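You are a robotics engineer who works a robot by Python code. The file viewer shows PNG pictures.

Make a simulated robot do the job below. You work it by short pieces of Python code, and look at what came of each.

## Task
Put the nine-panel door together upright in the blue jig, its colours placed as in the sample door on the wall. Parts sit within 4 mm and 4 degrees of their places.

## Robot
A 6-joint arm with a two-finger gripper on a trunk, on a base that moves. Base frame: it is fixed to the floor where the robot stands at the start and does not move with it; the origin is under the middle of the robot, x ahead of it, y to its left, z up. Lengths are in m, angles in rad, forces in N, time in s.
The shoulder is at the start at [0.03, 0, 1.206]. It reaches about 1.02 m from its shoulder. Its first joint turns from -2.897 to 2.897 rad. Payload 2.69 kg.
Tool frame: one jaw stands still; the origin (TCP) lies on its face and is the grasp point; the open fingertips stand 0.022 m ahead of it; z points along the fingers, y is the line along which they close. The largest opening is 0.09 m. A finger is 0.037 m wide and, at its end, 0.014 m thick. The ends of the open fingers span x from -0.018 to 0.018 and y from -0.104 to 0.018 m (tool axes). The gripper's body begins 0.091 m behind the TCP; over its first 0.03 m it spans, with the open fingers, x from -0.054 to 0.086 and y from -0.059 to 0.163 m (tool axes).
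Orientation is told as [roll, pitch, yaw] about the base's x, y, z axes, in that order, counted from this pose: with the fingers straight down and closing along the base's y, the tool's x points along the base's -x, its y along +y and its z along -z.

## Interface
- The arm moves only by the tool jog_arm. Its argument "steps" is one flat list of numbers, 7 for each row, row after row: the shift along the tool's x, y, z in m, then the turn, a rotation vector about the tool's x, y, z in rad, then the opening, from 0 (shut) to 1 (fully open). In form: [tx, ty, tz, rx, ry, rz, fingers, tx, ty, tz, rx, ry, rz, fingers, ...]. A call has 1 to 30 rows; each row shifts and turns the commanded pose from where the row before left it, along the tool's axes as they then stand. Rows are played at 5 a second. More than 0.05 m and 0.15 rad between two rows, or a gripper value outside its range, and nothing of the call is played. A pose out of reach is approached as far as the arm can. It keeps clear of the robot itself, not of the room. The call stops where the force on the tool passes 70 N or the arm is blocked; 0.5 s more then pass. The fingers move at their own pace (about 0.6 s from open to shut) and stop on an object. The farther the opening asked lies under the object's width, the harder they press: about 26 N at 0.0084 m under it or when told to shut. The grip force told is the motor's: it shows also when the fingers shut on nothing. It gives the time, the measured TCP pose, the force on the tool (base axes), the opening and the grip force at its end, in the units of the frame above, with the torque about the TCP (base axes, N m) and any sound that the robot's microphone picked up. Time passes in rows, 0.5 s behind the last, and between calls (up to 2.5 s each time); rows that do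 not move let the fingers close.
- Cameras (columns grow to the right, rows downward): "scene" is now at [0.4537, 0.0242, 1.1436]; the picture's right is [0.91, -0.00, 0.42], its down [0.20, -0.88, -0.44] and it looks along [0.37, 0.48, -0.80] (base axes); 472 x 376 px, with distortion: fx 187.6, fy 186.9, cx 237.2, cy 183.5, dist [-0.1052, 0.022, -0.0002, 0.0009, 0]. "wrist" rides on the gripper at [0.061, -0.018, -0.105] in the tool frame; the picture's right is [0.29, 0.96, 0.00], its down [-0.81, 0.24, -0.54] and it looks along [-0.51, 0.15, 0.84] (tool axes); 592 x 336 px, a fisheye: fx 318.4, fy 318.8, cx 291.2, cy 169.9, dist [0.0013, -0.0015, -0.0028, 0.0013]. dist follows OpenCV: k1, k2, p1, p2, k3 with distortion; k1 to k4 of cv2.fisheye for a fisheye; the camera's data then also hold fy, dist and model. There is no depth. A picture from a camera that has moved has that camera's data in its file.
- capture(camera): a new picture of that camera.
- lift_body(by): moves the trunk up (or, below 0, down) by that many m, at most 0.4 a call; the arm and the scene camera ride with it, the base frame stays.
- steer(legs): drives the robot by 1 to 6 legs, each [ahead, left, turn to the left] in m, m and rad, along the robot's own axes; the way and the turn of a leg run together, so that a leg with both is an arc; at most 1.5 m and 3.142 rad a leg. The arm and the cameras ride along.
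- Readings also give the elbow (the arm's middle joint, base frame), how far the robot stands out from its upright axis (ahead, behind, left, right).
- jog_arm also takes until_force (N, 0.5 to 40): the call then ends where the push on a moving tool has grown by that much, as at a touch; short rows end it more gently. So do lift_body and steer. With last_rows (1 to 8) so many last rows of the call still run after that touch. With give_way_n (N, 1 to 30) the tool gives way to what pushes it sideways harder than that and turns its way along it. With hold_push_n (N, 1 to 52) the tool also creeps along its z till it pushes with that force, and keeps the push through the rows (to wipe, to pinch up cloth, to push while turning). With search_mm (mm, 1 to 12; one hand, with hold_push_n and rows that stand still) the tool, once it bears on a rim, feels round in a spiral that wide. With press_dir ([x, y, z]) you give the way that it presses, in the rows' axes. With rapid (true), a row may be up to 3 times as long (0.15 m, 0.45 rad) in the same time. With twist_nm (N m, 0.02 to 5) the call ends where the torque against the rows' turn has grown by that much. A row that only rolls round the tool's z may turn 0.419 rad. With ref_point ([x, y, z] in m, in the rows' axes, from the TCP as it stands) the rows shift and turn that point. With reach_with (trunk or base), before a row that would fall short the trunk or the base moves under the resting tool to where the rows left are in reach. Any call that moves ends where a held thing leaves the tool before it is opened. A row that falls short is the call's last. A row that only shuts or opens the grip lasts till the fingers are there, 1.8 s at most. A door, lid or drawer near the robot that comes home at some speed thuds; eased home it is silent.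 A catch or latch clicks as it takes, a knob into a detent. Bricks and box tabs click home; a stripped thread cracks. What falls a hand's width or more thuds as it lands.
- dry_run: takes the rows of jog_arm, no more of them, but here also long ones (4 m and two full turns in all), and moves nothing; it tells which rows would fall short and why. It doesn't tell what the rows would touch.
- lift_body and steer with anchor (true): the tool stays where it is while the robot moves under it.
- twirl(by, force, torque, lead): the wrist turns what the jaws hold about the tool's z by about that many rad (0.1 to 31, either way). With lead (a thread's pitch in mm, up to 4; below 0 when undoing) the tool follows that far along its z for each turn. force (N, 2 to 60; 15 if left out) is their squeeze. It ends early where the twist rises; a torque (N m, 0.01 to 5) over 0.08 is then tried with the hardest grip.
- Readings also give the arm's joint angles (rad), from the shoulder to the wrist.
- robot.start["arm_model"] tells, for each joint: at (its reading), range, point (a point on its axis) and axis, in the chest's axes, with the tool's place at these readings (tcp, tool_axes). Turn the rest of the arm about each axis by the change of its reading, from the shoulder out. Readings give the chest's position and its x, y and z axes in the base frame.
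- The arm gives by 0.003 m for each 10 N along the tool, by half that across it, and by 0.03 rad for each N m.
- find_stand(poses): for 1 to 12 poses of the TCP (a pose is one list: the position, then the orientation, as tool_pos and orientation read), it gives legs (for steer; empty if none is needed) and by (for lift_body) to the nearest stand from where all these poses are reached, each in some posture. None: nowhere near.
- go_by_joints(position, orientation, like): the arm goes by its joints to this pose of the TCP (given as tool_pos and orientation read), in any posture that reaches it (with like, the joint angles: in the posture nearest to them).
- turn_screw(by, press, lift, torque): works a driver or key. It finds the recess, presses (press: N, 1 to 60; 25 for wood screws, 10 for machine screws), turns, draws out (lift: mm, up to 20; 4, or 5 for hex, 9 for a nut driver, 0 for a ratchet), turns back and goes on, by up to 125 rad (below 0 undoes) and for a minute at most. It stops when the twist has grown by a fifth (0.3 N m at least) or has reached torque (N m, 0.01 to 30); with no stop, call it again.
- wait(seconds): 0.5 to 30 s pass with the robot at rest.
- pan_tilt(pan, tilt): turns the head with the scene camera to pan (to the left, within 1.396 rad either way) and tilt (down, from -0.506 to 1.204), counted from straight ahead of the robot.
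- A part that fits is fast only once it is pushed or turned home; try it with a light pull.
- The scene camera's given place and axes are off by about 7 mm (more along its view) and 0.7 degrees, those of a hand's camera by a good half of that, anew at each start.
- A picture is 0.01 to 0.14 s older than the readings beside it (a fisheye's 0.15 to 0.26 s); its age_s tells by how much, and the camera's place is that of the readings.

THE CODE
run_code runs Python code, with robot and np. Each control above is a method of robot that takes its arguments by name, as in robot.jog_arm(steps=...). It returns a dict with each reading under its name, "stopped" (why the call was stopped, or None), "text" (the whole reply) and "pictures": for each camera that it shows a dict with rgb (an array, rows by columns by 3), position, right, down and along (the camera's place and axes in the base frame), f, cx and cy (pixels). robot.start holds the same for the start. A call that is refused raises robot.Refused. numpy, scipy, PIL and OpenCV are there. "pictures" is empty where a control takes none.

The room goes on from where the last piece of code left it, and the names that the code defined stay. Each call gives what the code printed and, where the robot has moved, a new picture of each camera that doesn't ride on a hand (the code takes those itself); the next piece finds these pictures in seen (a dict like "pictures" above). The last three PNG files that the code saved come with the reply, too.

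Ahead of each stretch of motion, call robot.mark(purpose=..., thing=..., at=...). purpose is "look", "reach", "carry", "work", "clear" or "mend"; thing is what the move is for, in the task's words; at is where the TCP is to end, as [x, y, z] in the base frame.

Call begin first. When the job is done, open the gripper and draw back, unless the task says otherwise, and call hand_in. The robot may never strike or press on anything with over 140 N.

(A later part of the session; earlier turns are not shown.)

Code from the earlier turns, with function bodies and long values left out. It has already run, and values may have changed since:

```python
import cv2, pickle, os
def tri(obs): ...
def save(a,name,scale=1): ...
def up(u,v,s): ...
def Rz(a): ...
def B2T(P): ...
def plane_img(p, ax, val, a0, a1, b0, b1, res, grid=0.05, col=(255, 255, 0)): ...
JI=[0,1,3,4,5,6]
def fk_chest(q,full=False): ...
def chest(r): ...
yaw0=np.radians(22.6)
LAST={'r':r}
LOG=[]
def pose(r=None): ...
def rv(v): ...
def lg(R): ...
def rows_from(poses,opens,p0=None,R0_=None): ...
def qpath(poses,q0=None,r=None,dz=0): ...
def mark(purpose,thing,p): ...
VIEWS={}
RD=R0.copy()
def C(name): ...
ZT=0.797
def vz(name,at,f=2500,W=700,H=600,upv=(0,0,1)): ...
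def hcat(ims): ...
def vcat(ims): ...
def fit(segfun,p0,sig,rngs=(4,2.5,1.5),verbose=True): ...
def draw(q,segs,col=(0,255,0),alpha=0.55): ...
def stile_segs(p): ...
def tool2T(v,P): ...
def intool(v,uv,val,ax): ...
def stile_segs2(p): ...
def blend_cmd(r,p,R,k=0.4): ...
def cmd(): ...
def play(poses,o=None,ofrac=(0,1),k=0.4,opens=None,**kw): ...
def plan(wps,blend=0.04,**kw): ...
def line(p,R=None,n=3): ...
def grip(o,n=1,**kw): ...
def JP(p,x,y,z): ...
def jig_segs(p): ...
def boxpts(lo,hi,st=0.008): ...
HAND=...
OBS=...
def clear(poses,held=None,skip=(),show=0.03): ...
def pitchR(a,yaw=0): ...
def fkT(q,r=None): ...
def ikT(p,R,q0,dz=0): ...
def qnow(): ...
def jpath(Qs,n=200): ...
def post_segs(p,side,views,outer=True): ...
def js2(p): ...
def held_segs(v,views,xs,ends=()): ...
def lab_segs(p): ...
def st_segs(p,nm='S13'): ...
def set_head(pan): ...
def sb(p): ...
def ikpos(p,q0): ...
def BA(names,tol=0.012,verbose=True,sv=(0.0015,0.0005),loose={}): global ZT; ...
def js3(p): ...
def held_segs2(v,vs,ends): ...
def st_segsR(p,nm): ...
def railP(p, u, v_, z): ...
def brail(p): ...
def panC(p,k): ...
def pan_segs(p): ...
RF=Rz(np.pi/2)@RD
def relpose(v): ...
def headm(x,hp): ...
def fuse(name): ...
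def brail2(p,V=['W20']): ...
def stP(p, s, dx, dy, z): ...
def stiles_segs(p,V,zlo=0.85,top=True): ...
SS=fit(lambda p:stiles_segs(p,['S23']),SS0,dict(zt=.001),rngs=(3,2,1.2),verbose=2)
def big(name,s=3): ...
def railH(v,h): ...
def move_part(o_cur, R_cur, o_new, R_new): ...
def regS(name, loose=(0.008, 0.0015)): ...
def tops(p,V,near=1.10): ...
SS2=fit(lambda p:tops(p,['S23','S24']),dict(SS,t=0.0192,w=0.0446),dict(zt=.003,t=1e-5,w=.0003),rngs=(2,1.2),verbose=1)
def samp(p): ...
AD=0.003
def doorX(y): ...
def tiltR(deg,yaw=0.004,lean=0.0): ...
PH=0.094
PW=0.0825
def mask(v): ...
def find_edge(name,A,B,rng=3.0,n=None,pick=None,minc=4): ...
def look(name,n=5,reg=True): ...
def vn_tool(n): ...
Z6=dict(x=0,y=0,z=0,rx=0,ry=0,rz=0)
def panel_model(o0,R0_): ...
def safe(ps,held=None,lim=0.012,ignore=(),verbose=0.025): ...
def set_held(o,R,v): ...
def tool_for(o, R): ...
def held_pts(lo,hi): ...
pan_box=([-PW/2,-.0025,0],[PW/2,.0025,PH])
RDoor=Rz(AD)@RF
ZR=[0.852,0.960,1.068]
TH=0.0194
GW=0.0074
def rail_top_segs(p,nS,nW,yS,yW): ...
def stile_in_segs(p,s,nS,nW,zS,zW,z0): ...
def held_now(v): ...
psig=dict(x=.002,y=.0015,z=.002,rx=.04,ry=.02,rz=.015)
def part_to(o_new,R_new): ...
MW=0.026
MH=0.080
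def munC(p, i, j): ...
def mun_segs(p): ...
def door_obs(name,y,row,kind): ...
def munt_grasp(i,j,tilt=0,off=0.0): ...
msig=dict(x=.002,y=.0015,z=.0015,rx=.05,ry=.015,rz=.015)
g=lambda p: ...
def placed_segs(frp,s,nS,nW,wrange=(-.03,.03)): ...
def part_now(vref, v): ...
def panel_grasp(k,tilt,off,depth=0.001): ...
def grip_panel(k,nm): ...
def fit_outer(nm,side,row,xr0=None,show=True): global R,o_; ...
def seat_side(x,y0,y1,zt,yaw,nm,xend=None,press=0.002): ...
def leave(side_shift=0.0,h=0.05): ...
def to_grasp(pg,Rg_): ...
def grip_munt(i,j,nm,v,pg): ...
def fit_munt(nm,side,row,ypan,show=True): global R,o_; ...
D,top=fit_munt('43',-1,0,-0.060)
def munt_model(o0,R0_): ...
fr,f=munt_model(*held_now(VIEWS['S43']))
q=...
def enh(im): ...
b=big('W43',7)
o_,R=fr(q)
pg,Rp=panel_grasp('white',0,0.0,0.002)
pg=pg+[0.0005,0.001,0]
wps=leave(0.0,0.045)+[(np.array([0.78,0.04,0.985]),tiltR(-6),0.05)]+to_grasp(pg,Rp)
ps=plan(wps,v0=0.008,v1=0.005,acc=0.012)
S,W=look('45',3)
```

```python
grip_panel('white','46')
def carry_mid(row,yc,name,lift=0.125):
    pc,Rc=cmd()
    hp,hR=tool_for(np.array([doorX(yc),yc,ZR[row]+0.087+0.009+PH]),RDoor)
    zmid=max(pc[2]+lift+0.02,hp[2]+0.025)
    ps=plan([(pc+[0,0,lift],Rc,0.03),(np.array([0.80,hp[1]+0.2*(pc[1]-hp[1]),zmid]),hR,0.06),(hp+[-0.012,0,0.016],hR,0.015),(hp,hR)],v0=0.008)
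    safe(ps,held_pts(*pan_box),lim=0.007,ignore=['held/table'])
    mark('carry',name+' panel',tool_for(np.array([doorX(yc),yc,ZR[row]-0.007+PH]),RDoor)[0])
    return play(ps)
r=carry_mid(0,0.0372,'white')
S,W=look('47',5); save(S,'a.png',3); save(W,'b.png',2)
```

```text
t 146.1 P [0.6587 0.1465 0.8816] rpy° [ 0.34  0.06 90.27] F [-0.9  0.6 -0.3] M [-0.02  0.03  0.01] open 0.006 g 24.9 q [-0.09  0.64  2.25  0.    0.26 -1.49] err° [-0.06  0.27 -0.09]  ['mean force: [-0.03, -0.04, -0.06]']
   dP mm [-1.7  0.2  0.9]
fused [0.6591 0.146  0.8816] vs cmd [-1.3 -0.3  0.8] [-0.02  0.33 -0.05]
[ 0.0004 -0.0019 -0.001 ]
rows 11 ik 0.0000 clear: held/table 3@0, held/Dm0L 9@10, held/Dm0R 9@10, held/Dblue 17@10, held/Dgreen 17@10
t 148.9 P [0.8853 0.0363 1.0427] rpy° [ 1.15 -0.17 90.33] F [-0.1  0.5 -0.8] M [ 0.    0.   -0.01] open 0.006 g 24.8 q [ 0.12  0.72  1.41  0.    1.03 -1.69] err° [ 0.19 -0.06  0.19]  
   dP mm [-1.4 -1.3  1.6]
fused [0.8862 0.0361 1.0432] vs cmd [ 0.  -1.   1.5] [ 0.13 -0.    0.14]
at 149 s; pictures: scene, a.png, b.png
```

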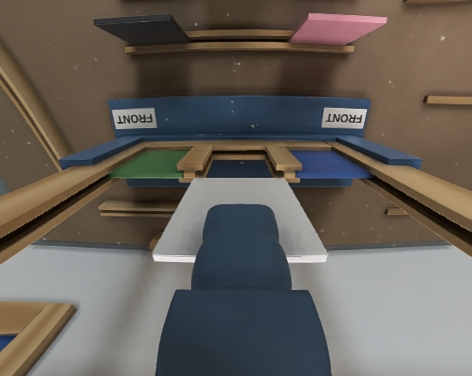

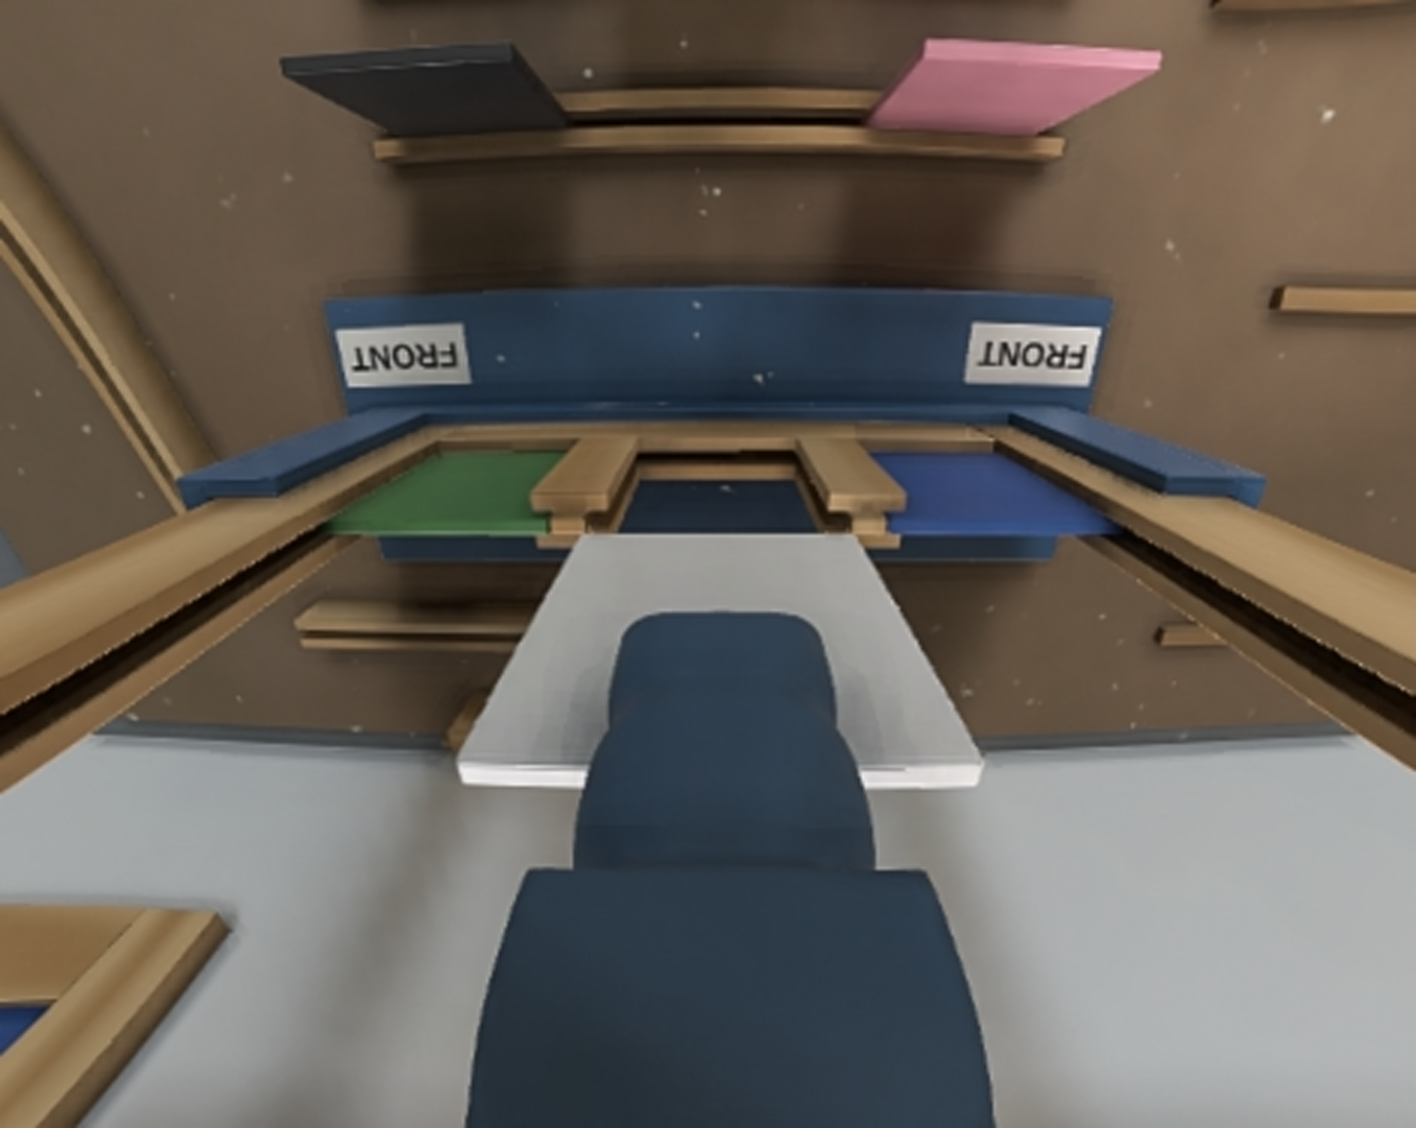

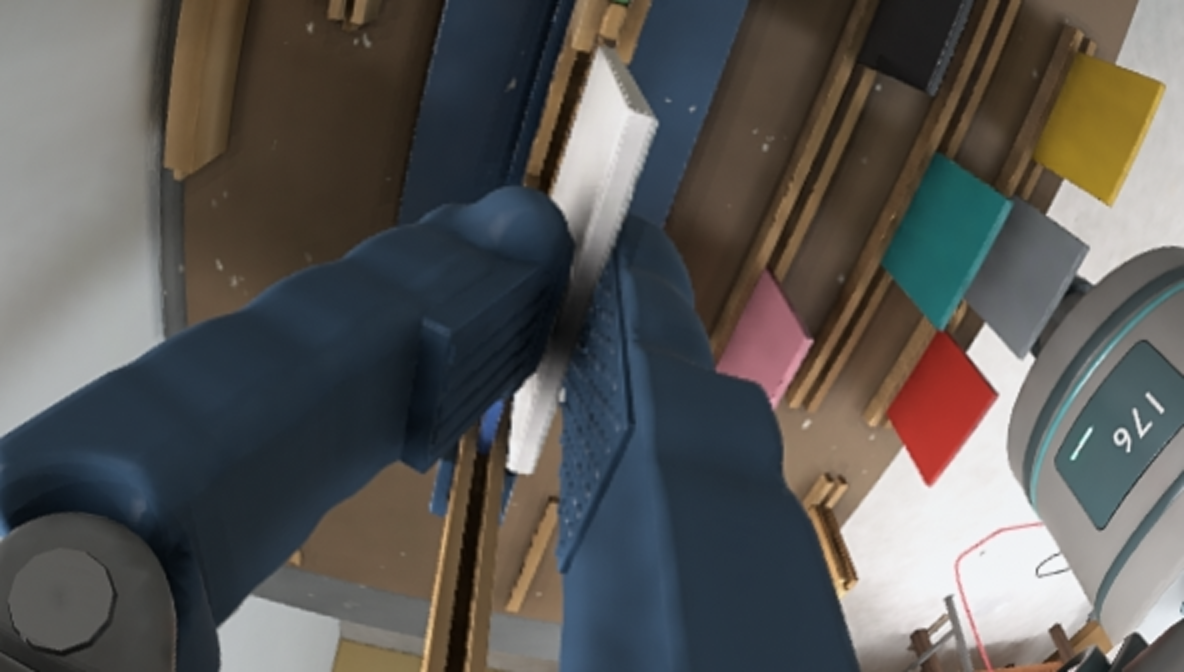

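```python
def placed_munts(p,nS,nW,z0,useW=True):
    o=[]; t=TH/2; w=MW/2; g=GW/2
    for k,s in (('L',1),('R',-1)):
        P=lambda dx,dy,f:np.array([p['xb'+k]+(p['xt'+k]-p['xb'+k])*f+dx,p['yb'+k]+(p['yt'+k]-p['yb'+k])*f+dy,p['z']-MH*(1-f)])
        for dy in (-w,w): o.append((P(-t,dy,.1),P(-t,dy,.95),[nS]))
        o.append((P(-t,-w+.002,1),P(-t,w-.002,1),[nS]))
        o.append((P(t,s*(w-.001),1),P(t,s*0.003,1),[nS]))
        o.append((P(-t+.001,s*w,1),P(-g-.001,s*w,1),[nS]))
        if k=='R' and useW:
            o.append((P(t,-.008,1),P(t,w-.001,1),[nW])); o.append((P(-t,-.008,1),P(-t,.008,1),[nW])); o.append((P(g+.001,w,1),P(t-.001,w,1),[nW]))
    return o
def fit_mid(nm,row,yL,yR):
    global o_,R
    nS,nW='S'+nm,'W'+nm; z=ZR[row]
    regS(nS,(0.001,0.0005))
    fr,f=panel_model(*held_now(VIEWS[nS]))
    q=fit(lambda p:f(p,nS,nW),Z6,psig,rngs=(4,2.5,1.5),verbose=2)
    o_,R=fr(q); print('panel top',o_,'bottom L',o_+R@[-PW/2,0,PH],'R',o_+R@[PW/2,0,PH],'rot°',np.degrees(lg(R@RF.T)))
    g=lambda p:placed_munts(p,nS,nW,z)
    p0=dict(xtL=doorX(yL),xbL=doorX(yL),ytL=yL,ybL=yL,xtR=doorX(yR),xbR=doorX(yR),ytR=yR,ybR=yR,z=z+MH)
    D=fit(g,p0,dict(xtL=.0015,xbL=.0007,ytL=.002,ybL=.002,xtR=.0015,xbR=.0007,ytR=.002,ybR=.002,z=.0007),rngs=(1.5,1.2),verbose=2)
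    save(hcat([draw(big(nS,6),f(q,nS,nW)+g(D))['rgb'][800:1300,950:1950],draw(big(nW,6),f(q,nS,nW)+g(D))['rgb'][0:700,1550:2100]]),'a.png')
    return D
ZR=[0.8513,0.9593,1.0673]
D=fit_mid('47',0,0.0867,-0.0122)
```

```text
reg S47 28 [ 1.   0.7 -0.8] [ 1.1 -1.3  0.3]
x=-0.0009(0.2)  y=0.0004(0.1)  z=0.0006(0.1)  rx=0.0093(1.2)  ry=0.0010(2.8)  rz=0.0068(1.5)
0W47:0.1/4 | 1S47:0.1/1 | 2S47:-0.0/1 | 3S47:0.0/8 | 4S47:0.2/8 | 5W47:-0.2/2 | 6W47:1.3/2 | 8S47:-0.0/8 | 9W47:-0.0/6
panel top [0.8877 0.0366 1.0435] bottom L [0.8886 0.0781 0.9497] R [ 0.8886 -0.0044  0.9494] rot° [ 0.1515 -0.5553 -0.004 ]
xtL=0.8888(0.3)  xbL=0.8885(0.7)  ytL=0.0861(0.4)  ybL=0.0867(0.8)  xtR=0.8885(0.2)  xbR=0.8889(0.6)  ytR=-0.0130(0.2)  ybR=-0.0118(0.8)  z=0.9319(0.5)
0S47:-0.1/1 | 1S47:0.0/2 | 2S47:0.0/2 | 3S47:-0.0/1 | 4S47:0.1/1 | 5S47:-0.2/2 | 6S47:0.1/1 | 7S47:0.3/2 | 8S47:0.6/1 | 9S47:-1.0/1 | 10W47:0.4/1 | 11W47:-0.8/2 | 12W47:0.3/1
at 149 s; pictures: a.png
```

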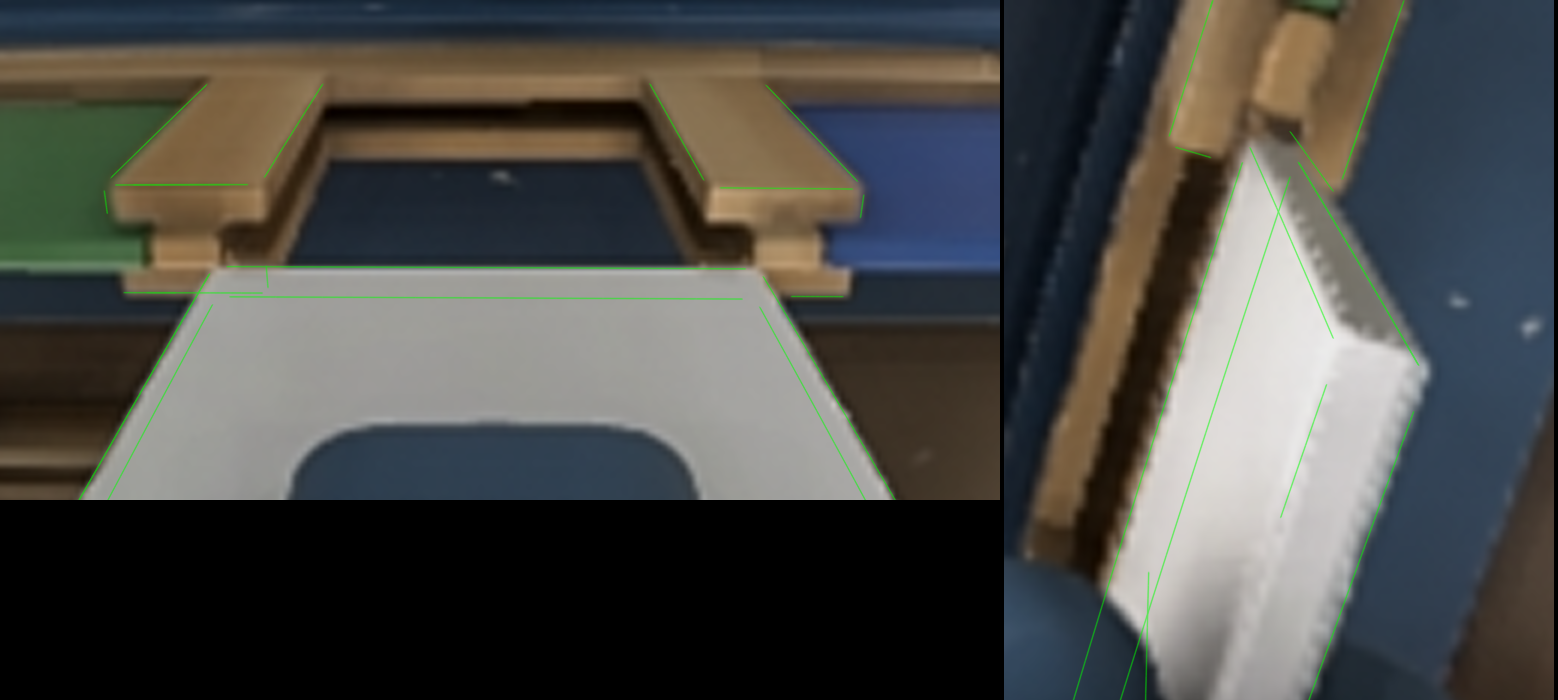

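```python
def seat_mid(D,nm,dx=0.0):
    xL,xR=D['xtL'],D['xtR']; yc=(D['ytL']+D['ytR'])/2; yb=(D['ybL']+D['ybR'])/2
    yaw=np.clip((xR-xL)/0.087,-0.015,0.015)*0.7+AD*0.3; Rt_=Rz(yaw)@RF; xc=(xL+xR)/2+dx; xb=(D['xbL']+D['xbR'])/2+dx; z=D['z']
    W_=[part_to([xc,yc,z+0.010+PH],Rt_),part_to([xc,yc,z-0.006+PH],Rt_),part_to([(xc+xb)/2,(yc+yb)/2,z-MH+0.003+PH],Rz(AD)@RF),part_to([(xc+xb)/2,(yc+yb)/2,z-MH-0.011+PH],Rz(AD)@RF)]
    ps=line(*W_[0],n=2)
    for a,b,n in ((W_[0],W_[1],5),(W_[1],W_[2],14),(W_[2],W_[3],4)):
        ps+=[(a[0]+(b[0]-a[0])*t,a[1]@rv(lg(a[1].T@b[1])*t)) for t in np.linspace(0,1,n+1)[1:]]
    r=play(ps,until_force=2.5)
    S,W=look(nm,5); save(hcat([big('S'+nm,3)['rgb'][350:1050,200:1300],big('W'+nm,2)['rgb'][0:672,350:750]]),'a.png')
    return S
S=seat_mid(D,'48')
print(part_now(VIEWS['S47'],S)[0],'want z',D['z']+0.007)
```

```text
t 154.5 P [0.8878 0.0348 0.9385] rpy° [ 1.83 -0.17 90.39] F [-0.9  1.4  1.5] M [-0.04  0.01  0.04] open 0.006 g 24.9 q [ 0.12  0.87  1.43  0.    0.86 -1.69] err° [ 0.26  0.1  -0.  ] stopped in row 25: the force on the tool changed by as much as was asked; the commanded pose now lies on the row's line, as far along as the tool got ["stopped in row 25: the force on the tool changed by as much as was asked; the commanded pose now lies on the row's line, as far along as the tool got"]
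   dP mm [ 0.7 -2.7  5.4]
fused [0.888  0.0355 0.938 ] vs cmd [ 0.1  0.7 -0.5] [ 0.01  0.02 -0.02]
[0.8895 0.036  0.9383] want z 0.9388855248056994
at 154 s; pictures: scene, a.png
```

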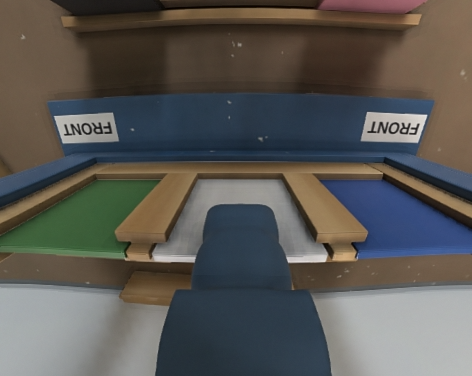

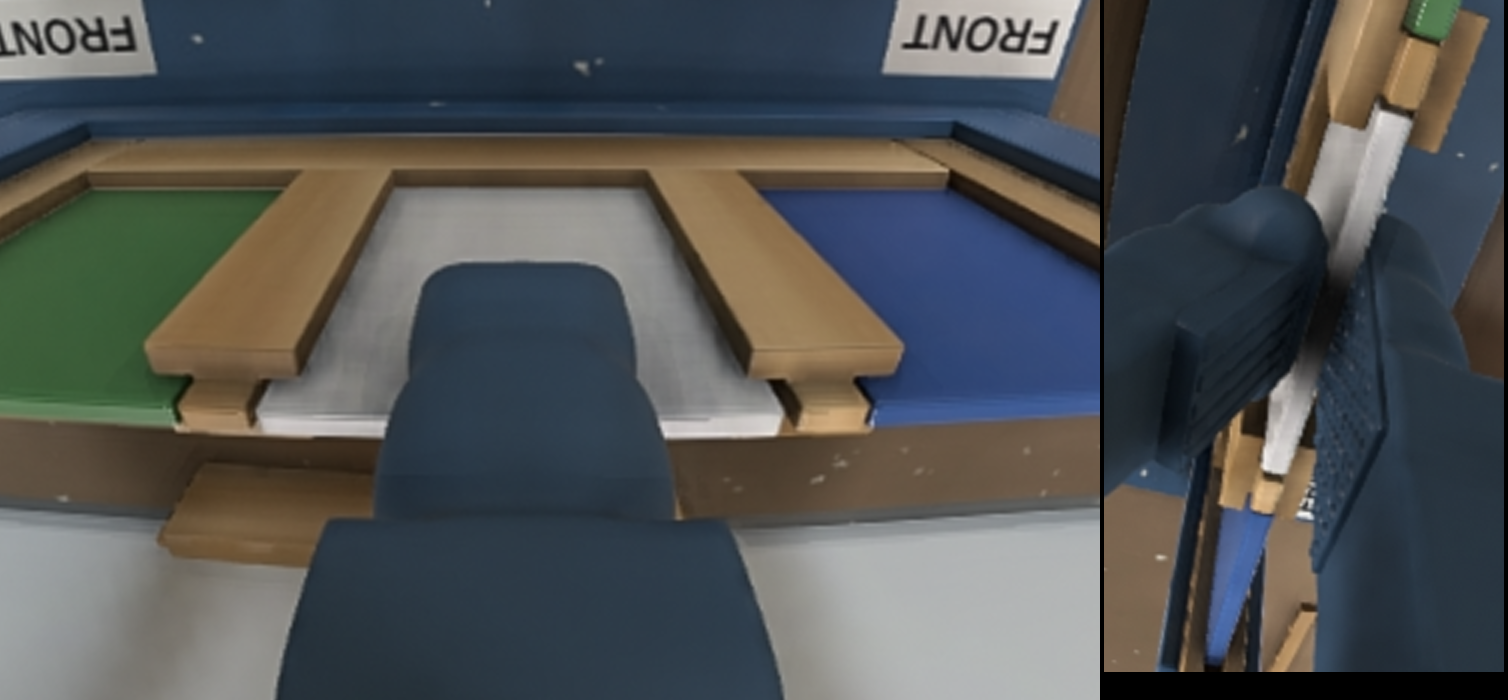

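```python
door_obs('Dwhite',0.0362,0,'p')
seen_=set()
for l in LOG:
    p,Rr=pose(l); so=l['stands out']; x,y,h=l['robot x, y, heading']; ax=B2T([x,y,0]); hd=h-yaw0
    for val,d in ((so[0],[np.cos(hd),np.sin(hd),0]),(so[2],[-np.sin(hd),np.cos(hd),0]),(so[3],[np.sin(hd),-np.cos(hd),0])):
        if val>0.275:
            d=np.array(d); dt=Rr.T@d; key=(tuple(dt.round(1)),tuple(np.round(l['head pan, tilt'],1)),round(l['opening'],2))
            if key in seen_: continue
            seen_.add(key); print('dir in tool',dt.round(2),'ext %.3f'%(val-(p-ax)@d),'head',l['head pan, tilt'],'open',l['opening'],'q56',l['joint angles'][4:6])
X,e=tri([(C('S17'),up(157,355,3)),(C('S4'),up(1330,690,3)),(C('W4'),up(222,575,2))]); print(B2T(X),e)
save(vcat([hcat([vz('S17',[1.1,-0.2,1.06],f=900,W=520,H=480),vz('S23',[1.1,-0.2,1.06],f=1200,W=520,H=480),vz('S48',[1.1,-0.1,1.0],f=400,W=520,H=480)]),hcat([vz('W4',[1.1,-0.2,1.06],f=1800,W=520,H=480),vz('S4',[1.1,-0.2,1.06],f=1800,W=520,H=480),vz('S20',[1.1,0.6,1.06],f=900,W=520,H=480)])]),'a.png')
```

```text
dir in tool [-1. -0. -0.] ext 0.057 head [-0.002, 0.497] open 0.0901 q56 [0.002, 0.592]
dir in tool [-1.  0. -0.] ext 0.054 head [-0.002, 0.497] open 0.0561 q56 [-0.009, 0.894]
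dir in tool [ 0.    1.   -0.01] ext 0.116 head [-0.002, 0.497] open 0.0561 q56 [-0.009, 0.894]
dir in tool [-1.   -0.01 -0.  ] ext 0.057 head [-0.002, 0.497] open 0.0433 q56 [-0.003, 0.967]
dir in tool [-0.01  1.   -0.  ] ext 0.117 head [-0.002, 0.497] open 0.0433 q56 [-0.003, 0.967]
dir in tool [-0.   -0.01  1.  ] ext 0.019 head [-0.002, 0.497] open 0.0433 q56 [0.25, -1.255]
dir in tool [-0.   -0.01  1.  ] ext 0.018 head [0.899, 0.398] open 0.0433 q56 [0.25, -1.255]
dir in tool [-0.   -0.01  1.  ] ext 0.020 head [0.901, 0.398] open 0.0632 q56 [0.25, -1.56]
dir in tool [-1.   -0.01 -0.  ] ext 0.058 head [0.901, 0.398] open 0.0625 q56 [0.003, 1.103]
dir in tool [-0.01  1.   -0.  ] ext 0.116 head [0.901, 0.398] open 0.0625 q56 [0.003, 1.103]
dir in tool [-1. -0.  0.] ext 0.056 head [0.901, 0.398] open 0.0433 q56 [-0.002, 1.058]
dir in tool [0. 1. 0.] ext 0.116 head [0.901, 0.398] open 0.0433 q56 [-0.002, 1.058]
dir in tool [-0.    0.01  1.  ] ext 0.018 head [-0.901, 0.398] open 0.0433 q56 [2.519, 1.216]
dir in tool [ 0.    1.   -0.01] ext 0.117 head [-0.901, 0.398] open 0.0433 q56 [2.519, 1.216]
dir in tool [-0.  0.  1.] ext 0.018 head [-0.901, 0.398] open 0.0633 q56 [2.56, 1.436]
dir in tool [-0.01  1.   -0.  ] ext 0.119 head [-0.901, 0.398] open 0.0633 q56 [2.56, 1.436]
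dir in tool [-0.04  0.18  0.98] ext 0.021 head [-0.901, 0.398] open 0.0633 q56 [2.197, 1.408]
dir in tool [-0.29  0.94 -0.19] ext 0.152 head [-0.901, 0.398] open 0.0633 q56 [2.197, 1.408]
dir in tool [ 0.05 -1.    0.  ] ext 0.056 head [-0.901, 0.398] open 0.0327 q56 [-0.005, 0.565]
dir in tool [ 0.05 -1.   -0.05] ext 0.064 head [-0.901, 0.398] open 0.0287 q56 [-0.04, 0.504]
dir in tool [ 0.06 -1.   -0.06] ext 0.065 head [-0.901, 0.398] open 0.0193 q56 [-0.049, 0.508]
dir in tool [ 0.01 -1.    0.  ] ext 0.057 head [-0.901, 0.398] open 0.0193 q56 [-0.005, 1.475]
dir in tool [ 0.01 -1.    0.  ] ext 0.057 head [0.0, 0.45] open 0.0193 q56 [-0.003, 1.475]
dir in tool [ 0.01 -0.99 -0.11] ext 0.072 head [0.0, 0.45] open 0.0193 q56 [-0.016, 1.62]
dir in tool [ 0.01 -0.99 -0.1 ] ext 0.075 head [0.0, 0.45] open 0.032 q56 [-0.03, 0.848]
dir in tool [ 0.94  0.01 -0.35] ext 0.147 head [0.0, 0.45] open 0.0211 q56 [0.442, 0.724]
dir in tool [ 0.01 -1.   -0.  ] ext 0.056 head [0.0, 0.45] open 0.0149 q56 [0.478, 0.651]
dir in tool [ 0.94  0.01 -0.34] ext 0.144 head [0.0, 0.45] open 0.0149 q56 [0.478, 0.651]
dir in tool [ 0.   -1.    0.01] ext 0.056 head [0.0, 0.45] open 0.0322 q56 [-0.042, 0.316]
dir in tool [-0.97 -0.01 -0.25] ext 0.121 head [0.0, 0.45] open 0.0321 q56 [-0.335, 0.639]
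dir in tool [-0.97 -0.01 -0.25] ext 0.120 head [0.0, 0.45] open 0.0189 q56 [-0.332, 0.646]
[ 1.093  -0.2162  1.0615] [array([-16.6, -10.4]), array([ 3.9, -0.7]), array([ 6.4, -6.4])]
at 154 s; pictures: a.png
```

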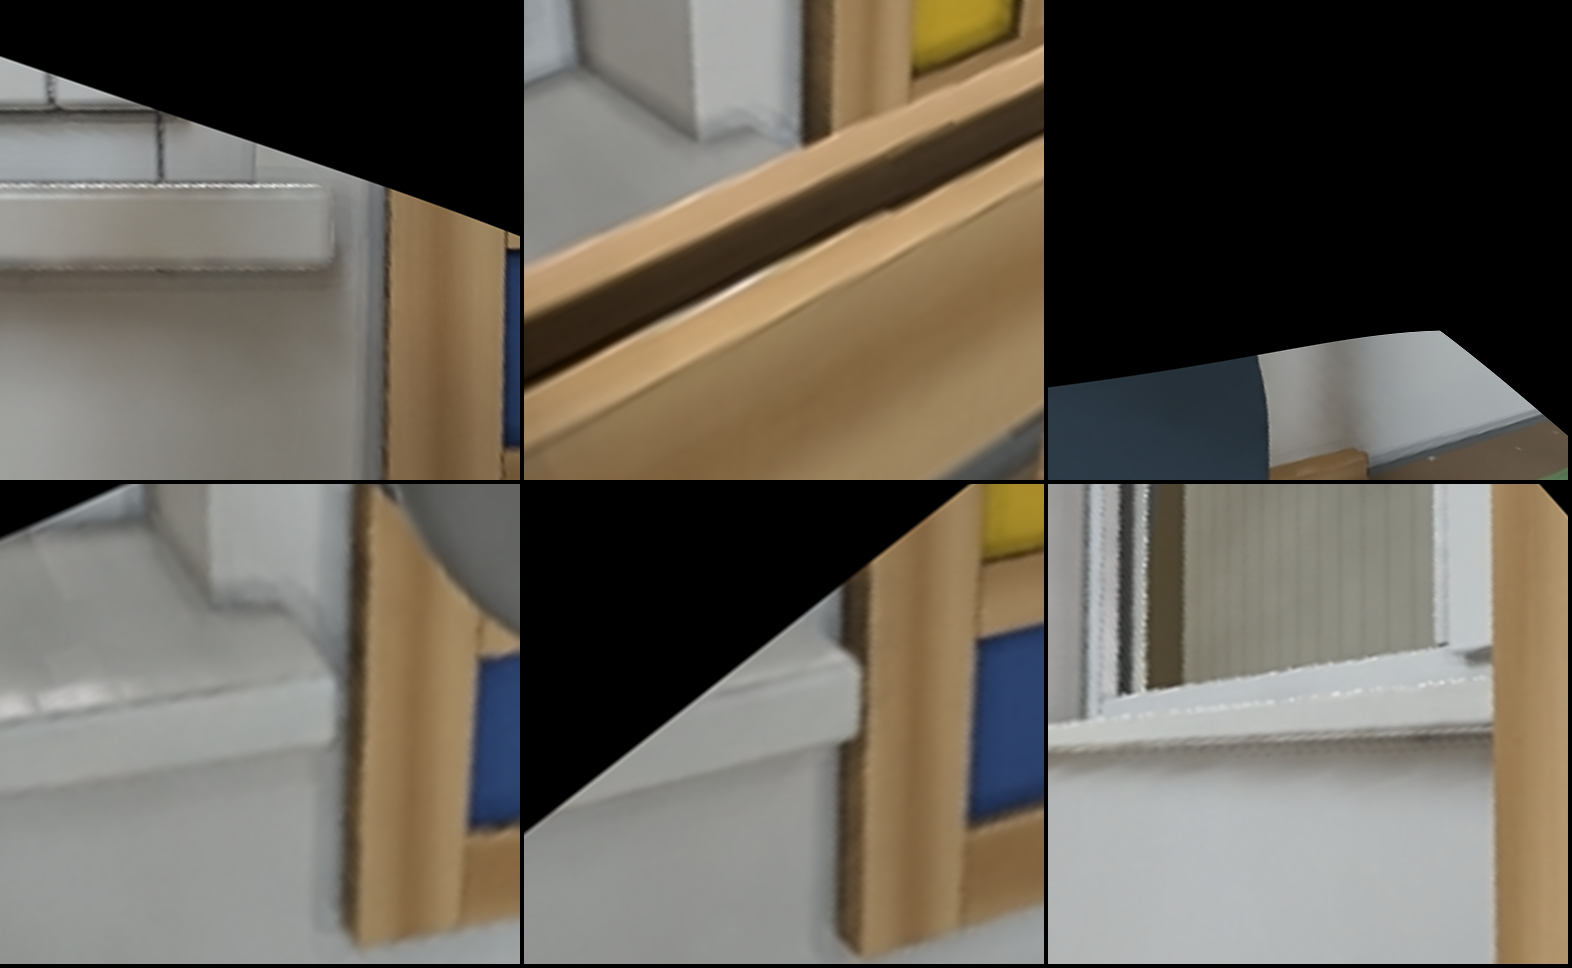

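```python
a_,b_,c_=vz('S17',[1.1,-0.2,1.06],f=900,W=520,H=480),vz('W4',[1.1,-0.2,1.06],f=1800,W=520,H=480),vz('S4',[1.1,-0.2,1.06],f=1800,W=520,H=480)
for A_ in (((330,187),(333,192),(336,180)),((333,266),(335,258),(333,254))):
    X,e=tri(list(zip((a_,b_,c_),A_))); print(B2T(X),e)
d_=vz('S23',[1.1,-0.2,1.06],f=1200,W=520,H=480)
X,e=tri([(d_,(175,139)),(b_,(213,120))]); print('wall corner',B2T(X),e)
def sill(p):
    P=lambda y,z:[p['x']-0.004*(y+.2),y,z]
    return [(P(-.2,p['z1']),P(0.0,p['z1']),['S17','W4','S25']),(P(-.2,p['z0']),P(0.0,p['z0']),['S17','W4']),(P(.25,p['z0']),P(.9,p['z0']),['S20','S21','S3'])]
save(vcat([plane_img(C(n),2,z,0.96,1.14,-0.26,0.16,0.0004,0.02) for n,z in (('W4',0.817),('S23',0.834))]),'a.png')
def rail_fit(p,V,groove=True,us=((-.125,0),(0,.125)),ends={}):
    P=lambda u,v_,z=None:railP(p,u,v_,p['z'] if z is None else z); L=0.13; t=TH/2; g=GW/2; o=[]
    for k,(a,b) in enumerate(us):
        for s in ((-t,-g,g,t) if groove else (t,)): o.append((P(a,s),P(b,s),V[k]))
        o.append((P(a,-t,ZT),P(b,-t,ZT),V[k]))
    for s,VV in ends.items(): o.append((P(s*L,-t,p['z']-.003),P(s*L,-t,ZT+.003),VV))
    return o
fB=lambda p:rail_fit(p,[['S23','S24','S25','W4','S4'],['S23','S24','S25','W4','S4','S34','S27']],ends={1:['S34','S30','S38','S27'][1:3],-1:['S34','S47']})
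RB_=fit(fB,dict(x=1.003,y=-0.093,a=0.01,z=0.817),dict(x=.004,y=.004,a=.02,z=.001),rngs=(2,1.5),verbose=1)
fT=lambda p:rail_fit(p,[['S23','S4','S30','W4'],['S23','S4','S3','S38']],groove=False,ends={1:['S38','S43','S4'],-1:['S34','S30','S4']})
RT_=fit(fT,dict(x=1.088,y=0.0,a=-0.04,z=0.834),dict(x=.005,y=.004,a=.03,z=.001),rngs=(3,2,1.5),verbose=1)
save(vcat([hcat([draw(vz('S30',[1.04,-0.03,0.82],f=700,W=700,H=400),fB(RB_)+fT(RT_)),draw(vz('S38',[1.04,0.03,0.82],f=700,W=700,H=400),fB(RB_)+fT(RT_))]),hcat([draw(vz('S34',[1.04,-0.1,0.82],f=800,W=700,H=400),fB(RB_)+fT(RT_)),draw(vz('S4',[1.04,-0.05,0.82],f=1100,W=700,H=400),fB(RB_)+fT(RT_))])]),'b.png')
```

```text
[ 1.0936 -0.2242  1.0786] [array([-1.2,  0.9]), array([ 0.7, -1. ]), array([0.6, 0. ])]
[ 1.0961 -0.2257  1.0507] [array([-0.7,  1.1]), array([-1.3, -0.3]), array([ 2., -1.])]
wall corner [ 1.1506 -0.1979  1.0824] [array([-0.,  0.]), array([ 0., -0.])]
x=1.0051(0.2)  y=-0.0930(0.4)  a=0.0026(1.4)  z=0.8171(0.2)
x=1.0917(0.2)  y=-0.0066(0.3)  a=-0.0437(2.3)  z=0.8334(0.3)
at 154 s; pictures: a.png, b.png
```

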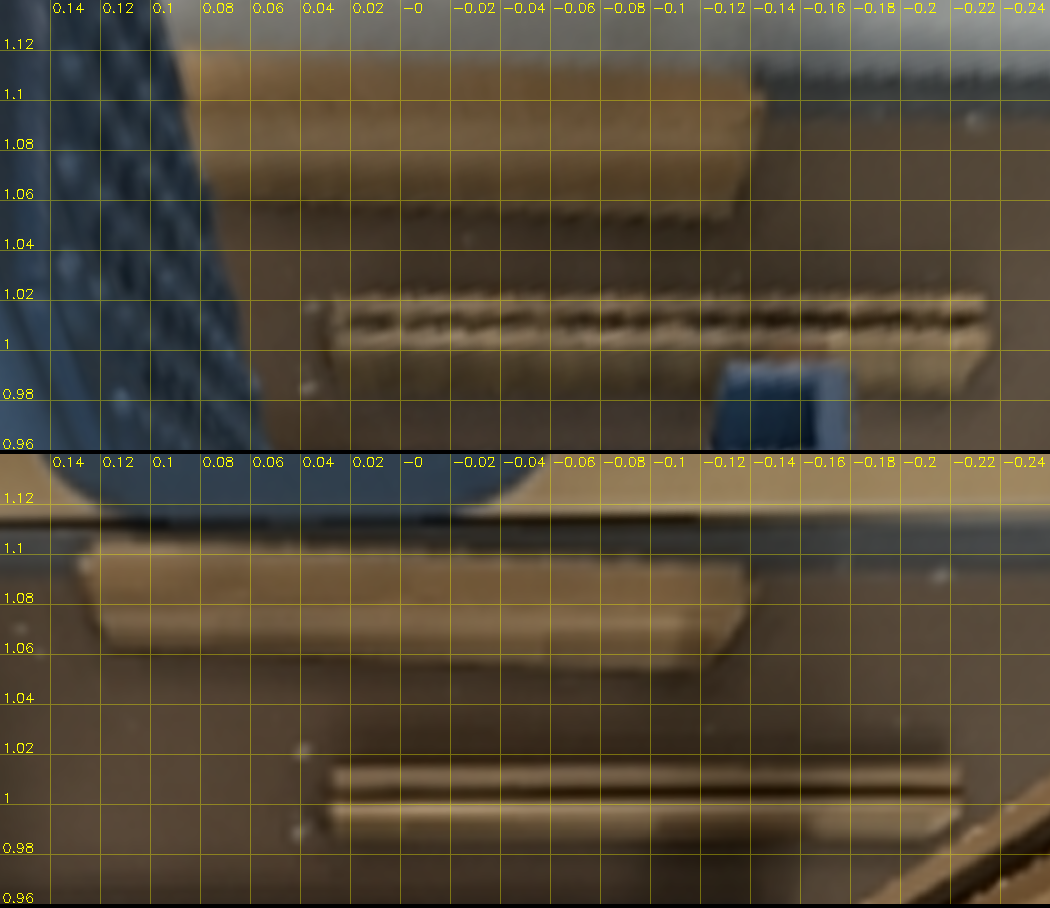

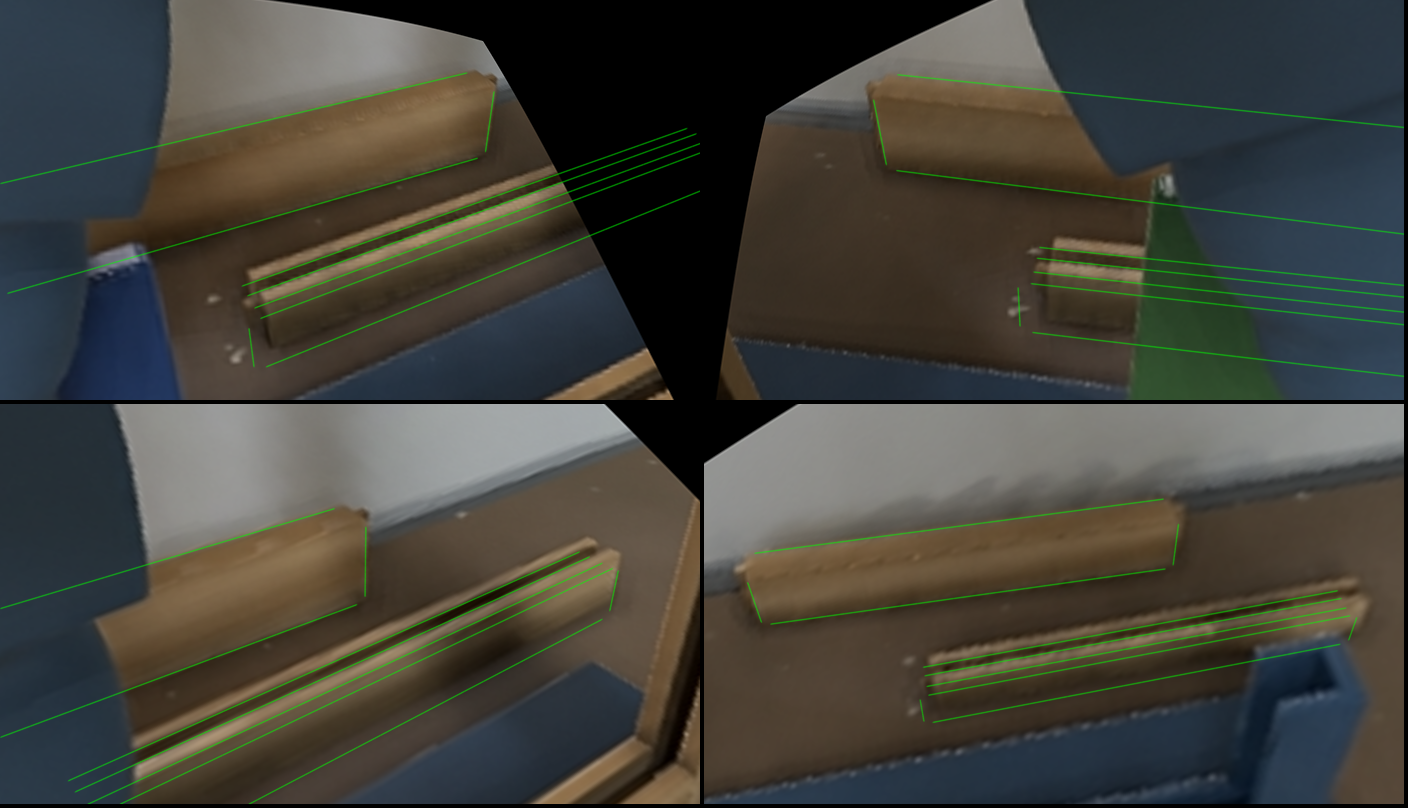

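```python
RB_=fit(fB,dict(x=1.012,y=-0.104,a=0.003,z=0.817),dict(x=.002,y=.004,a=.02,z=.001),rngs=(1.5,1.2),verbose=1)
OBS['sill']=([1.093,-.226,1.049],[1.25,1.6,1.081]); OBS['wall']=([1.15,-2,0],[1.3,2,2.5]); OBS['sample']=([1.132,-.604,.93],[1.2,-.25,1.4])
OBS['railB']=([1.002,-.241,.79],[1.022,.033,.817]); OBS['railT']=([1.077,-.144,.79],[1.107,.131,.8335])
OBS['jigbase']=([.808,-.168,.79],[.969,.241,.8075]); OBS['railD']=([.675,-.36,.79],[.945,-.25,.817])
OBS['Dblue']=([.885,.092,.85],[.892,.17,.939]); OBS['Dgreen']=([.886,-.095,.85],[.893,-.019,.939]); OBS['Dwhite']=([.886,-.005,.85],[.892,.078,.939])
def cylpts(r,z0,z1,rx=None):
    a=np.linspace(0,2*np.pi,36,endpoint=False); rx=rx or r
    return np.array([[rx*np.cos(t),r*np.sin(t),z] for t in a for z in np.linspace(z0,z1,int(abs(z1-z0)/.008)+2)])
HAND['head']=np.vstack([boxpts([-.055,.04,-.197],[.055,.12,-.085],0.008),boxpts([-.05,.04,-.085],[.05,.105,-.058],0.008)])
HAND['body']=np.vstack([cylpts(.059,-.168,-.091),boxpts([0,-.05,-.135],[.086,.02,-.088],.006)])
u_=np.random.default_rng(0).normal(size=(500,3)); u_/=np.linalg.norm(u_,axis=1)[:,None]
HAND['wrist']=np.vstack([u_*[.064,.052,.055]+[0,0,-.238],cylpts(.05,-.238,-.168)])
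def armpts(q):
    cp,cR=chest(LAST['r']); _,_,pts,_=fk_chest(q,True); el,wr=B2T(cp+cR@pts[2]),B2T(cp+cR@pts[4]); return el+(wr-el)*np.linspace(0,1,50)[:,None]
def safe(ps,held=None,lim=0.012,ignore=(),verbose=0.025,gate=True):
    out={}; parts=dict(HAND)
    if held is not None: parts['held']=held
    pp=[]
    for a,b in zip([cmd()]+list(ps[:-1]),ps):
        for t in (1/3,2/3,1): pp.append((a[0]+(b[0]-a[0])*t,a[1]@rv(lg(a[1].T@b[1])*t)))
    Q,E=qpath(pp)
    for i,(p,R) in enumerate(pp):
        for k,P in list(parts.items())+[('arm',None)]:
            Wp=p+P@R.T if P is not None else armpts(Q[i]); a,b=Wp.min(0),Wp.max(0); rr=0.05 if P is None else 0
            for o,(lo,hi) in OBS.items():
                if o=='chest' and P is None: continue
                lo=np.array(lo);hi=np.array(hi)
                if np.linalg.norm(np.maximum(0,np.maximum(lo-b,a-hi)))>0.05+rr: continue
                d=np.linalg.norm(np.maximum(0,np.maximum(lo-Wp,Wp-hi)),axis=1).min()-rr
                if d<out.get((k,o),(9,))[0]: out[(k,o)]=(d,i//3)
    print('rows',len(ps),'ik %.4f'%E.max(),'q',Q[-1][JI].round(2),'clear:',', '.join('%s/%s %.0f@%d'%(k[0],k[1],v[0]*1e3,v[1]) for k,v in sorted(out.items(),key=lambda t:t[1][0]) if v[0]<verbose))
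    bad=[k for k,v in out.items() if v[0]<lim and '%s/%s'%k not in ignore]
    if gate: assert not bad and E.max()<0.002,('unsafe',bad,E.max())
    return Q[2::3]
leanT=np.radians(-19)
RTg=tiltR(0,RT_['a'],leanT); print(RTg[:,2])
tip=railP(RT_,0.022,-TH/2-0.0012,RT_['z']-0.020); pT=tip-0.022*RTg[:,2]; print(pT)
pc,Rc=cmd()
wpsT=[(pc+[-0.003,0,0.008],Rc,0.004),(pc+[-0.002,0,0.05],Rc,0.02),(np.array([0.985,0.03,0.975]),tiltR(0,-0.02,np.radians(-10)),0.04),(pT+[-0.024,0.003,0.058],RTg,0.02),(pT-0.036*RTg[:,2],RTg)]
psT=plan(wpsT,v0=0.008,v1=0.006,acc=0.01,vmax=0.035,wmax=0.1)
_=safe(psT+[(pT,RTg)],gate=False,verbose=0.04)
print(robot.dry_run(steps=rows_from(psT+[(pT,RTg)],[0.3]*(len(psT)+1),*cmd()))['text'])
```

```text
x=1.0120(0.1)  y=-0.1031(0.3)  a=0.0050(1.2)  z=0.8169(0.2)
[ 0.3253 -0.0142 -0.9455]
[1.0746 0.0162 0.8342]
rows 11 ik 0.0000 q [ 0.12  1.36  0.76  0.04  0.7  -1.67] clear: fing/Dwhite 0@0, fing/railT 0@10, head/Dm0R 6@7, head/Dm0L 10@7, head/Dgreen 11@7, head/Dwhite 12@7, fing/Dm0R 16@0, head/Dblue 18@7, fing/table 19@10, fing/Dm0L 21@0, body/sill 28@9, fing/wall 32@10, fing/Dgreen 36@0, wrist/sill 37@10, fing/railB 38@10, fing/Dblue 39@0, head/rail0 40@10
every row is in reach
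at 154 s; pictures: scene
```

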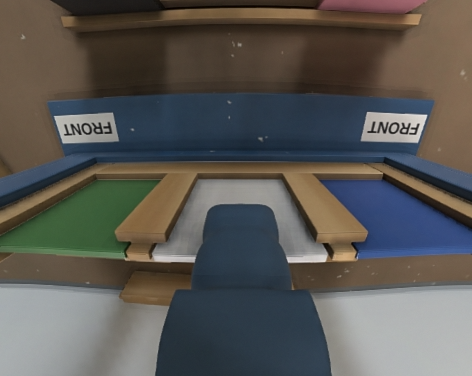

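```python
np.set_printoptions(precision=4,suppress=True,linewidth=200)
for k,v in OBS.items(): print(k,np.array(v[0]).round(4),np.array(v[1]).round(4))
for k,v in HAND.items(): print(k,v.shape,v.min(0),v.max(0))
print(RT_,RB_); print(RTg,pT); print(wpsT); print(cmd(),pose()); print(list(VIEWS)); print(SS,SS2); print(RF,RD,RDoor)
print(LAST['r']['text'])
```

```text
table [ 0.53 -0.57  0.7 ] [1.13  0.6   0.789]
wall [ 1.15 -2.    0.  ] [1.3 2.  2.5]
sill [ 1.093 -0.226  1.049] [1.25  1.6   1.081]
sample [ 1.132 -0.604  0.93 ] [ 1.2  -0.25  1.4 ]
postL [0.869 0.184 0.79 ] [0.907 0.225 0.937]
postR [ 0.871 -0.152  0.79 ] [ 0.909 -0.111  0.937]
jigbase [ 0.808 -0.168  0.79 ] [0.969  0.241  0.8075]
stileL [0.878  0.1685 0.8   ] [0.899 0.214 1.193]
chest [ 0.05 -0.08  0.7 ] [0.4  0.3  1.25]
stileR [ 0.879 -0.14   0.8  ] [ 0.9    -0.0945  1.193 ]
red [0.5851 0.1035 0.7954] [0.5911 0.1855 0.8854]
grey [ 0.5859 -0.0058  0.7954] [0.5919 0.0762 0.8854]
yellow [ 0.5867 -0.115   0.7954] [ 0.5927 -0.033   0.8854]
teal [ 0.6603 -0.0052  0.7954] [0.6663 0.0768 0.8854]
pink [0.7338 0.1046 0.7954] [0.7398 0.1866 0.8854]
black [ 0.7355 -0.1139  0.7954] [ 0.7415 -0.0319  0.8854]
rail0 [ 0.878 -0.094  0.8  ] [0.899 0.168 0.852]
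m00 [0.5768 0.2927 0.7913] [0.5968 0.3187 0.8883]
m01 [0.5764 0.3728 0.7913] [0.5964 0.3988 0.8883]
m02 [0.5761 0.4528 0.7913] [0.5961 0.4788 0.8883]
m12 [0.6608 0.4531 0.7913] [0.6808 0.4791 0.8883]
Dblue [0.885 0.092 0.85 ] [0.892 0.17  0.939]
Dm0L [0.8785 0.0735 0.852 ] [0.8985 0.0995 0.939 ]
Dgreen [ 0.886 -0.095  0.85 ] [ 0.893 -0.019  0.939]
Dm0R [ 0.8787 -0.0252  0.852 ] [0.8987 0.0008 0.939 ]
Dwhite [ 0.886 -0.005  0.85 ] [0.892 0.078 0.939]
railB [ 1.002 -0.241  0.79 ] [1.022 0.033 0.817]
railT [ 1.077 -0.144  0.79 ] [1.107  0.131  0.8335]
railD [ 0.675 -0.36   0.79 ] [ 0.945 -0.25   0.817]
body (1190, 3) [-0.059 -0.059 -0.168] [ 0.086  0.059 -0.088]
wrist (860, 3) [-0.0638 -0.052  -0.293 ] [ 0.0627  0.0518 -0.168 ]
head (1366, 3) [-0.055  0.04  -0.197] [ 0.055  0.12  -0.058]
fing (734, 3) [-0.02  -0.059 -0.091] [0.02  0.024 0.022]
{'x': np.float64(1.0916931546537014), 'y': np.float64(-0.006569360128582622), 'a': np.float64(-0.043682874991282795), 'z': np.float64(0.8333561481360205)} {'x': np.float64(1.0119629929019793), 'y': np.float64(-0.10312998722318172), 'a': np.float64(0.005013878152731114), 'z': np.float64(0.8169313491134658)}
[[-0.0437 -0.9446  0.3253]
 [-0.999   0.0413 -0.0142]
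 [-0.     -0.3256 -0.9455]] [1.0746 0.0162 0.8342]
[(array([0.8848, 0.0348, 0.9465]), array([[ 0.0068, -0.9995, -0.032 ],
       [-1.    , -0.0069,  0.0028],
       [-0.003 ,  0.032 , -0.9995]]), 0.004), (array([0.8858, 0.0348, 0.9885]), array([[ 0.0068, -0.9995, -0.032 ],
       [-1.    , -0.0069,  0.0028],
       [-0.003 ,  0.032 , -0.9995]]), 0.02), (array([0.985, 0.03 , 0.975]), array([[-0.02  , -0.9846,  0.1736],
       [-0.9998,  0.0197, -0.0035],
       [-0.    , -0.1736, -0.9848]]), 0.04), (array([1.0506, 0.0192, 0.8922]), array([[-0.0437, -0.9446,  0.3253],
       [-0.999 ,  0.0413, -0.0142],
       [-0.    , -0.3256, -0.9455]]), 0.02), (array([1.0629, 0.0167, 0.8682]), array([[-0.0437, -0.9446,  0.3253],
       [-0.999 ,  0.0413, -0.0142],
       [-0.    , -0.3256, -0.9455]]))]
(array([0.8878, 0.0348, 0.9385]), array([[ 0.0068, -0.9995, -0.032 ],
       [-1.    , -0.0069,  0.0028],
       [-0.003 ,  0.032 , -0.9995]])) (array([0.8878, 0.0348, 0.9385]), array([[ 0.0068, -0.9995, -0.032 ],
       [-1.    , -0.0069,  0.0028],
       [-0.003 ,  0.032 , -0.9995]]))
['S4', 'W4', 'S5', 'W5', 'S6', 'W6', 'S3', 'S7', 'W7', 'S8', 'W8', 'S9', 'W9', 'S0', 'S1', 'S2', 'W0', 'W1', 'S10', 'W10', 'S11', 'W11', 'S12', 'W12', 'S13', 'W13', 'S14', 'W14', 'S15', 'W15', 'S16', 'W16', 'S17', 'W17', 'S18', 'W18', 'S19', 'W19', 'S20', 'W20', 'S21', 'W21', 'S22', 'W22', 'S23', 'W23', 'S24', 'W24', 'S25', 'W25', 'S26', 'W26', 'S27', 'W27', 'S28', 'W28', 'S29', 'W29', 'S30', 'W30', 'S31', 'W31', 'S32', 'W32', 'S33', 'W33', 'S34', 'W34', 'S35', 'W35', 'S36', 'W36', 'S37', 'W37', 'S38', 'W38', 'S39', 'W39', 'S40', 'W40', 'S41', 'W41', 'S42', 'W42', 'S43', 'W43', 'S44', 'W44', 'S45', 'W45', 'S46', 'W46', 'S47', 'W47', 'S48', 'W48']
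{'x0L': np.float64(0.8879445280463166), 'y0L': np.float64(0.16823238244617097), 'x1L': np.float64(0.8888338384549753), 'y1L': np.float64(0.17098817146503448), 'x0R': np.float64(0.8892237034645558), 'y0R': np.float64(-0.09339479356397999), 'x1R': np.float64(0.8908758369974211), 'y1R': np.float64(-0.09760668568355882), 'zt': np.float64(1.192456364308764)} {'x0L': np.float64(0.8866040853100386), 'y0L': np.float64(0.16750149101254258), 'x1L': np.float64(0.8886035455138206), 'y1L': np.float64(0.17180561120155988), 'x0R': np.float64(0.8877847328116878), 'y0R': np.float64(-0.0924308768547416), 'x1R': np.float64(0.8900489721479949), 'y1R': np.float64(-0.09672843569886931), 'zt': np.float64(1.192169196608586), 't': np.float64(0.01920000768370821), 'w': np.float64(0.04429838367284378)}
[[-0. -1.  0.]
 [-1.  0.  0.]
 [ 0.  0. -1.]] [[-1.  0.  0.]
 [ 0.  1.  0.]
 [ 0.  0. -1.]] [[ 0.003 -1.     0.   ]
 [-1.    -0.003  0.   ]
 [ 0.     0.    -1.   ]]
time: 154.5
tool_pos: [0.8063, 0.3733, 0.9385]
orientation: [0.032, -0.003, 1.972]
wrist_force: [-1.4, 0.9, 1.5]
wrist_torque: [-0.04, -0.01, 0.04]
opening: 0.006
grip_force: 24.9
joint angles: [0.117, 0.874, 0.0, 1.431, 0.0, 0.864, -1.693]
elbow: [0.5191, 0.2928, 1.4006]
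joints allow a turn about the tool's z of: [4.712, -1.222]
trunk travel left (down, up): [-0.24, 0.3]
robot x, y, heading: [0.1618, 0.1879, 0.393]
stands out: [0.727, 0.27, 0.27, 0.27]
chest position: [0.1704, 0.1888, 1.1708]
chest axes: [[0.9228, 0.3852, -0.0037], [-0.3852, 0.9228, 0.0003], [0.0035, 0.0012, 1.0]]
head pan, tilt: [0.0, 0.45]
stopped in row 25: the force on the tool changed by as much as was asked; the commanded pose now lies on the row's line, as far along as the tool got
at 154 s; pictures: none, as the robot has not moved
```

```python
save(hcat([big('S48',2)['rgb'],big('W48',2)['rgb']]),'a.png')
save(hcat([big('S17',2)['rgb'],big('S23',2)['rgb']]),'b.png')
save(hcat([big('S38',2)['rgb'],big('W4',2)['rgb']]),'c.png')
```

```text
at 154 s; pictures: b.png
```

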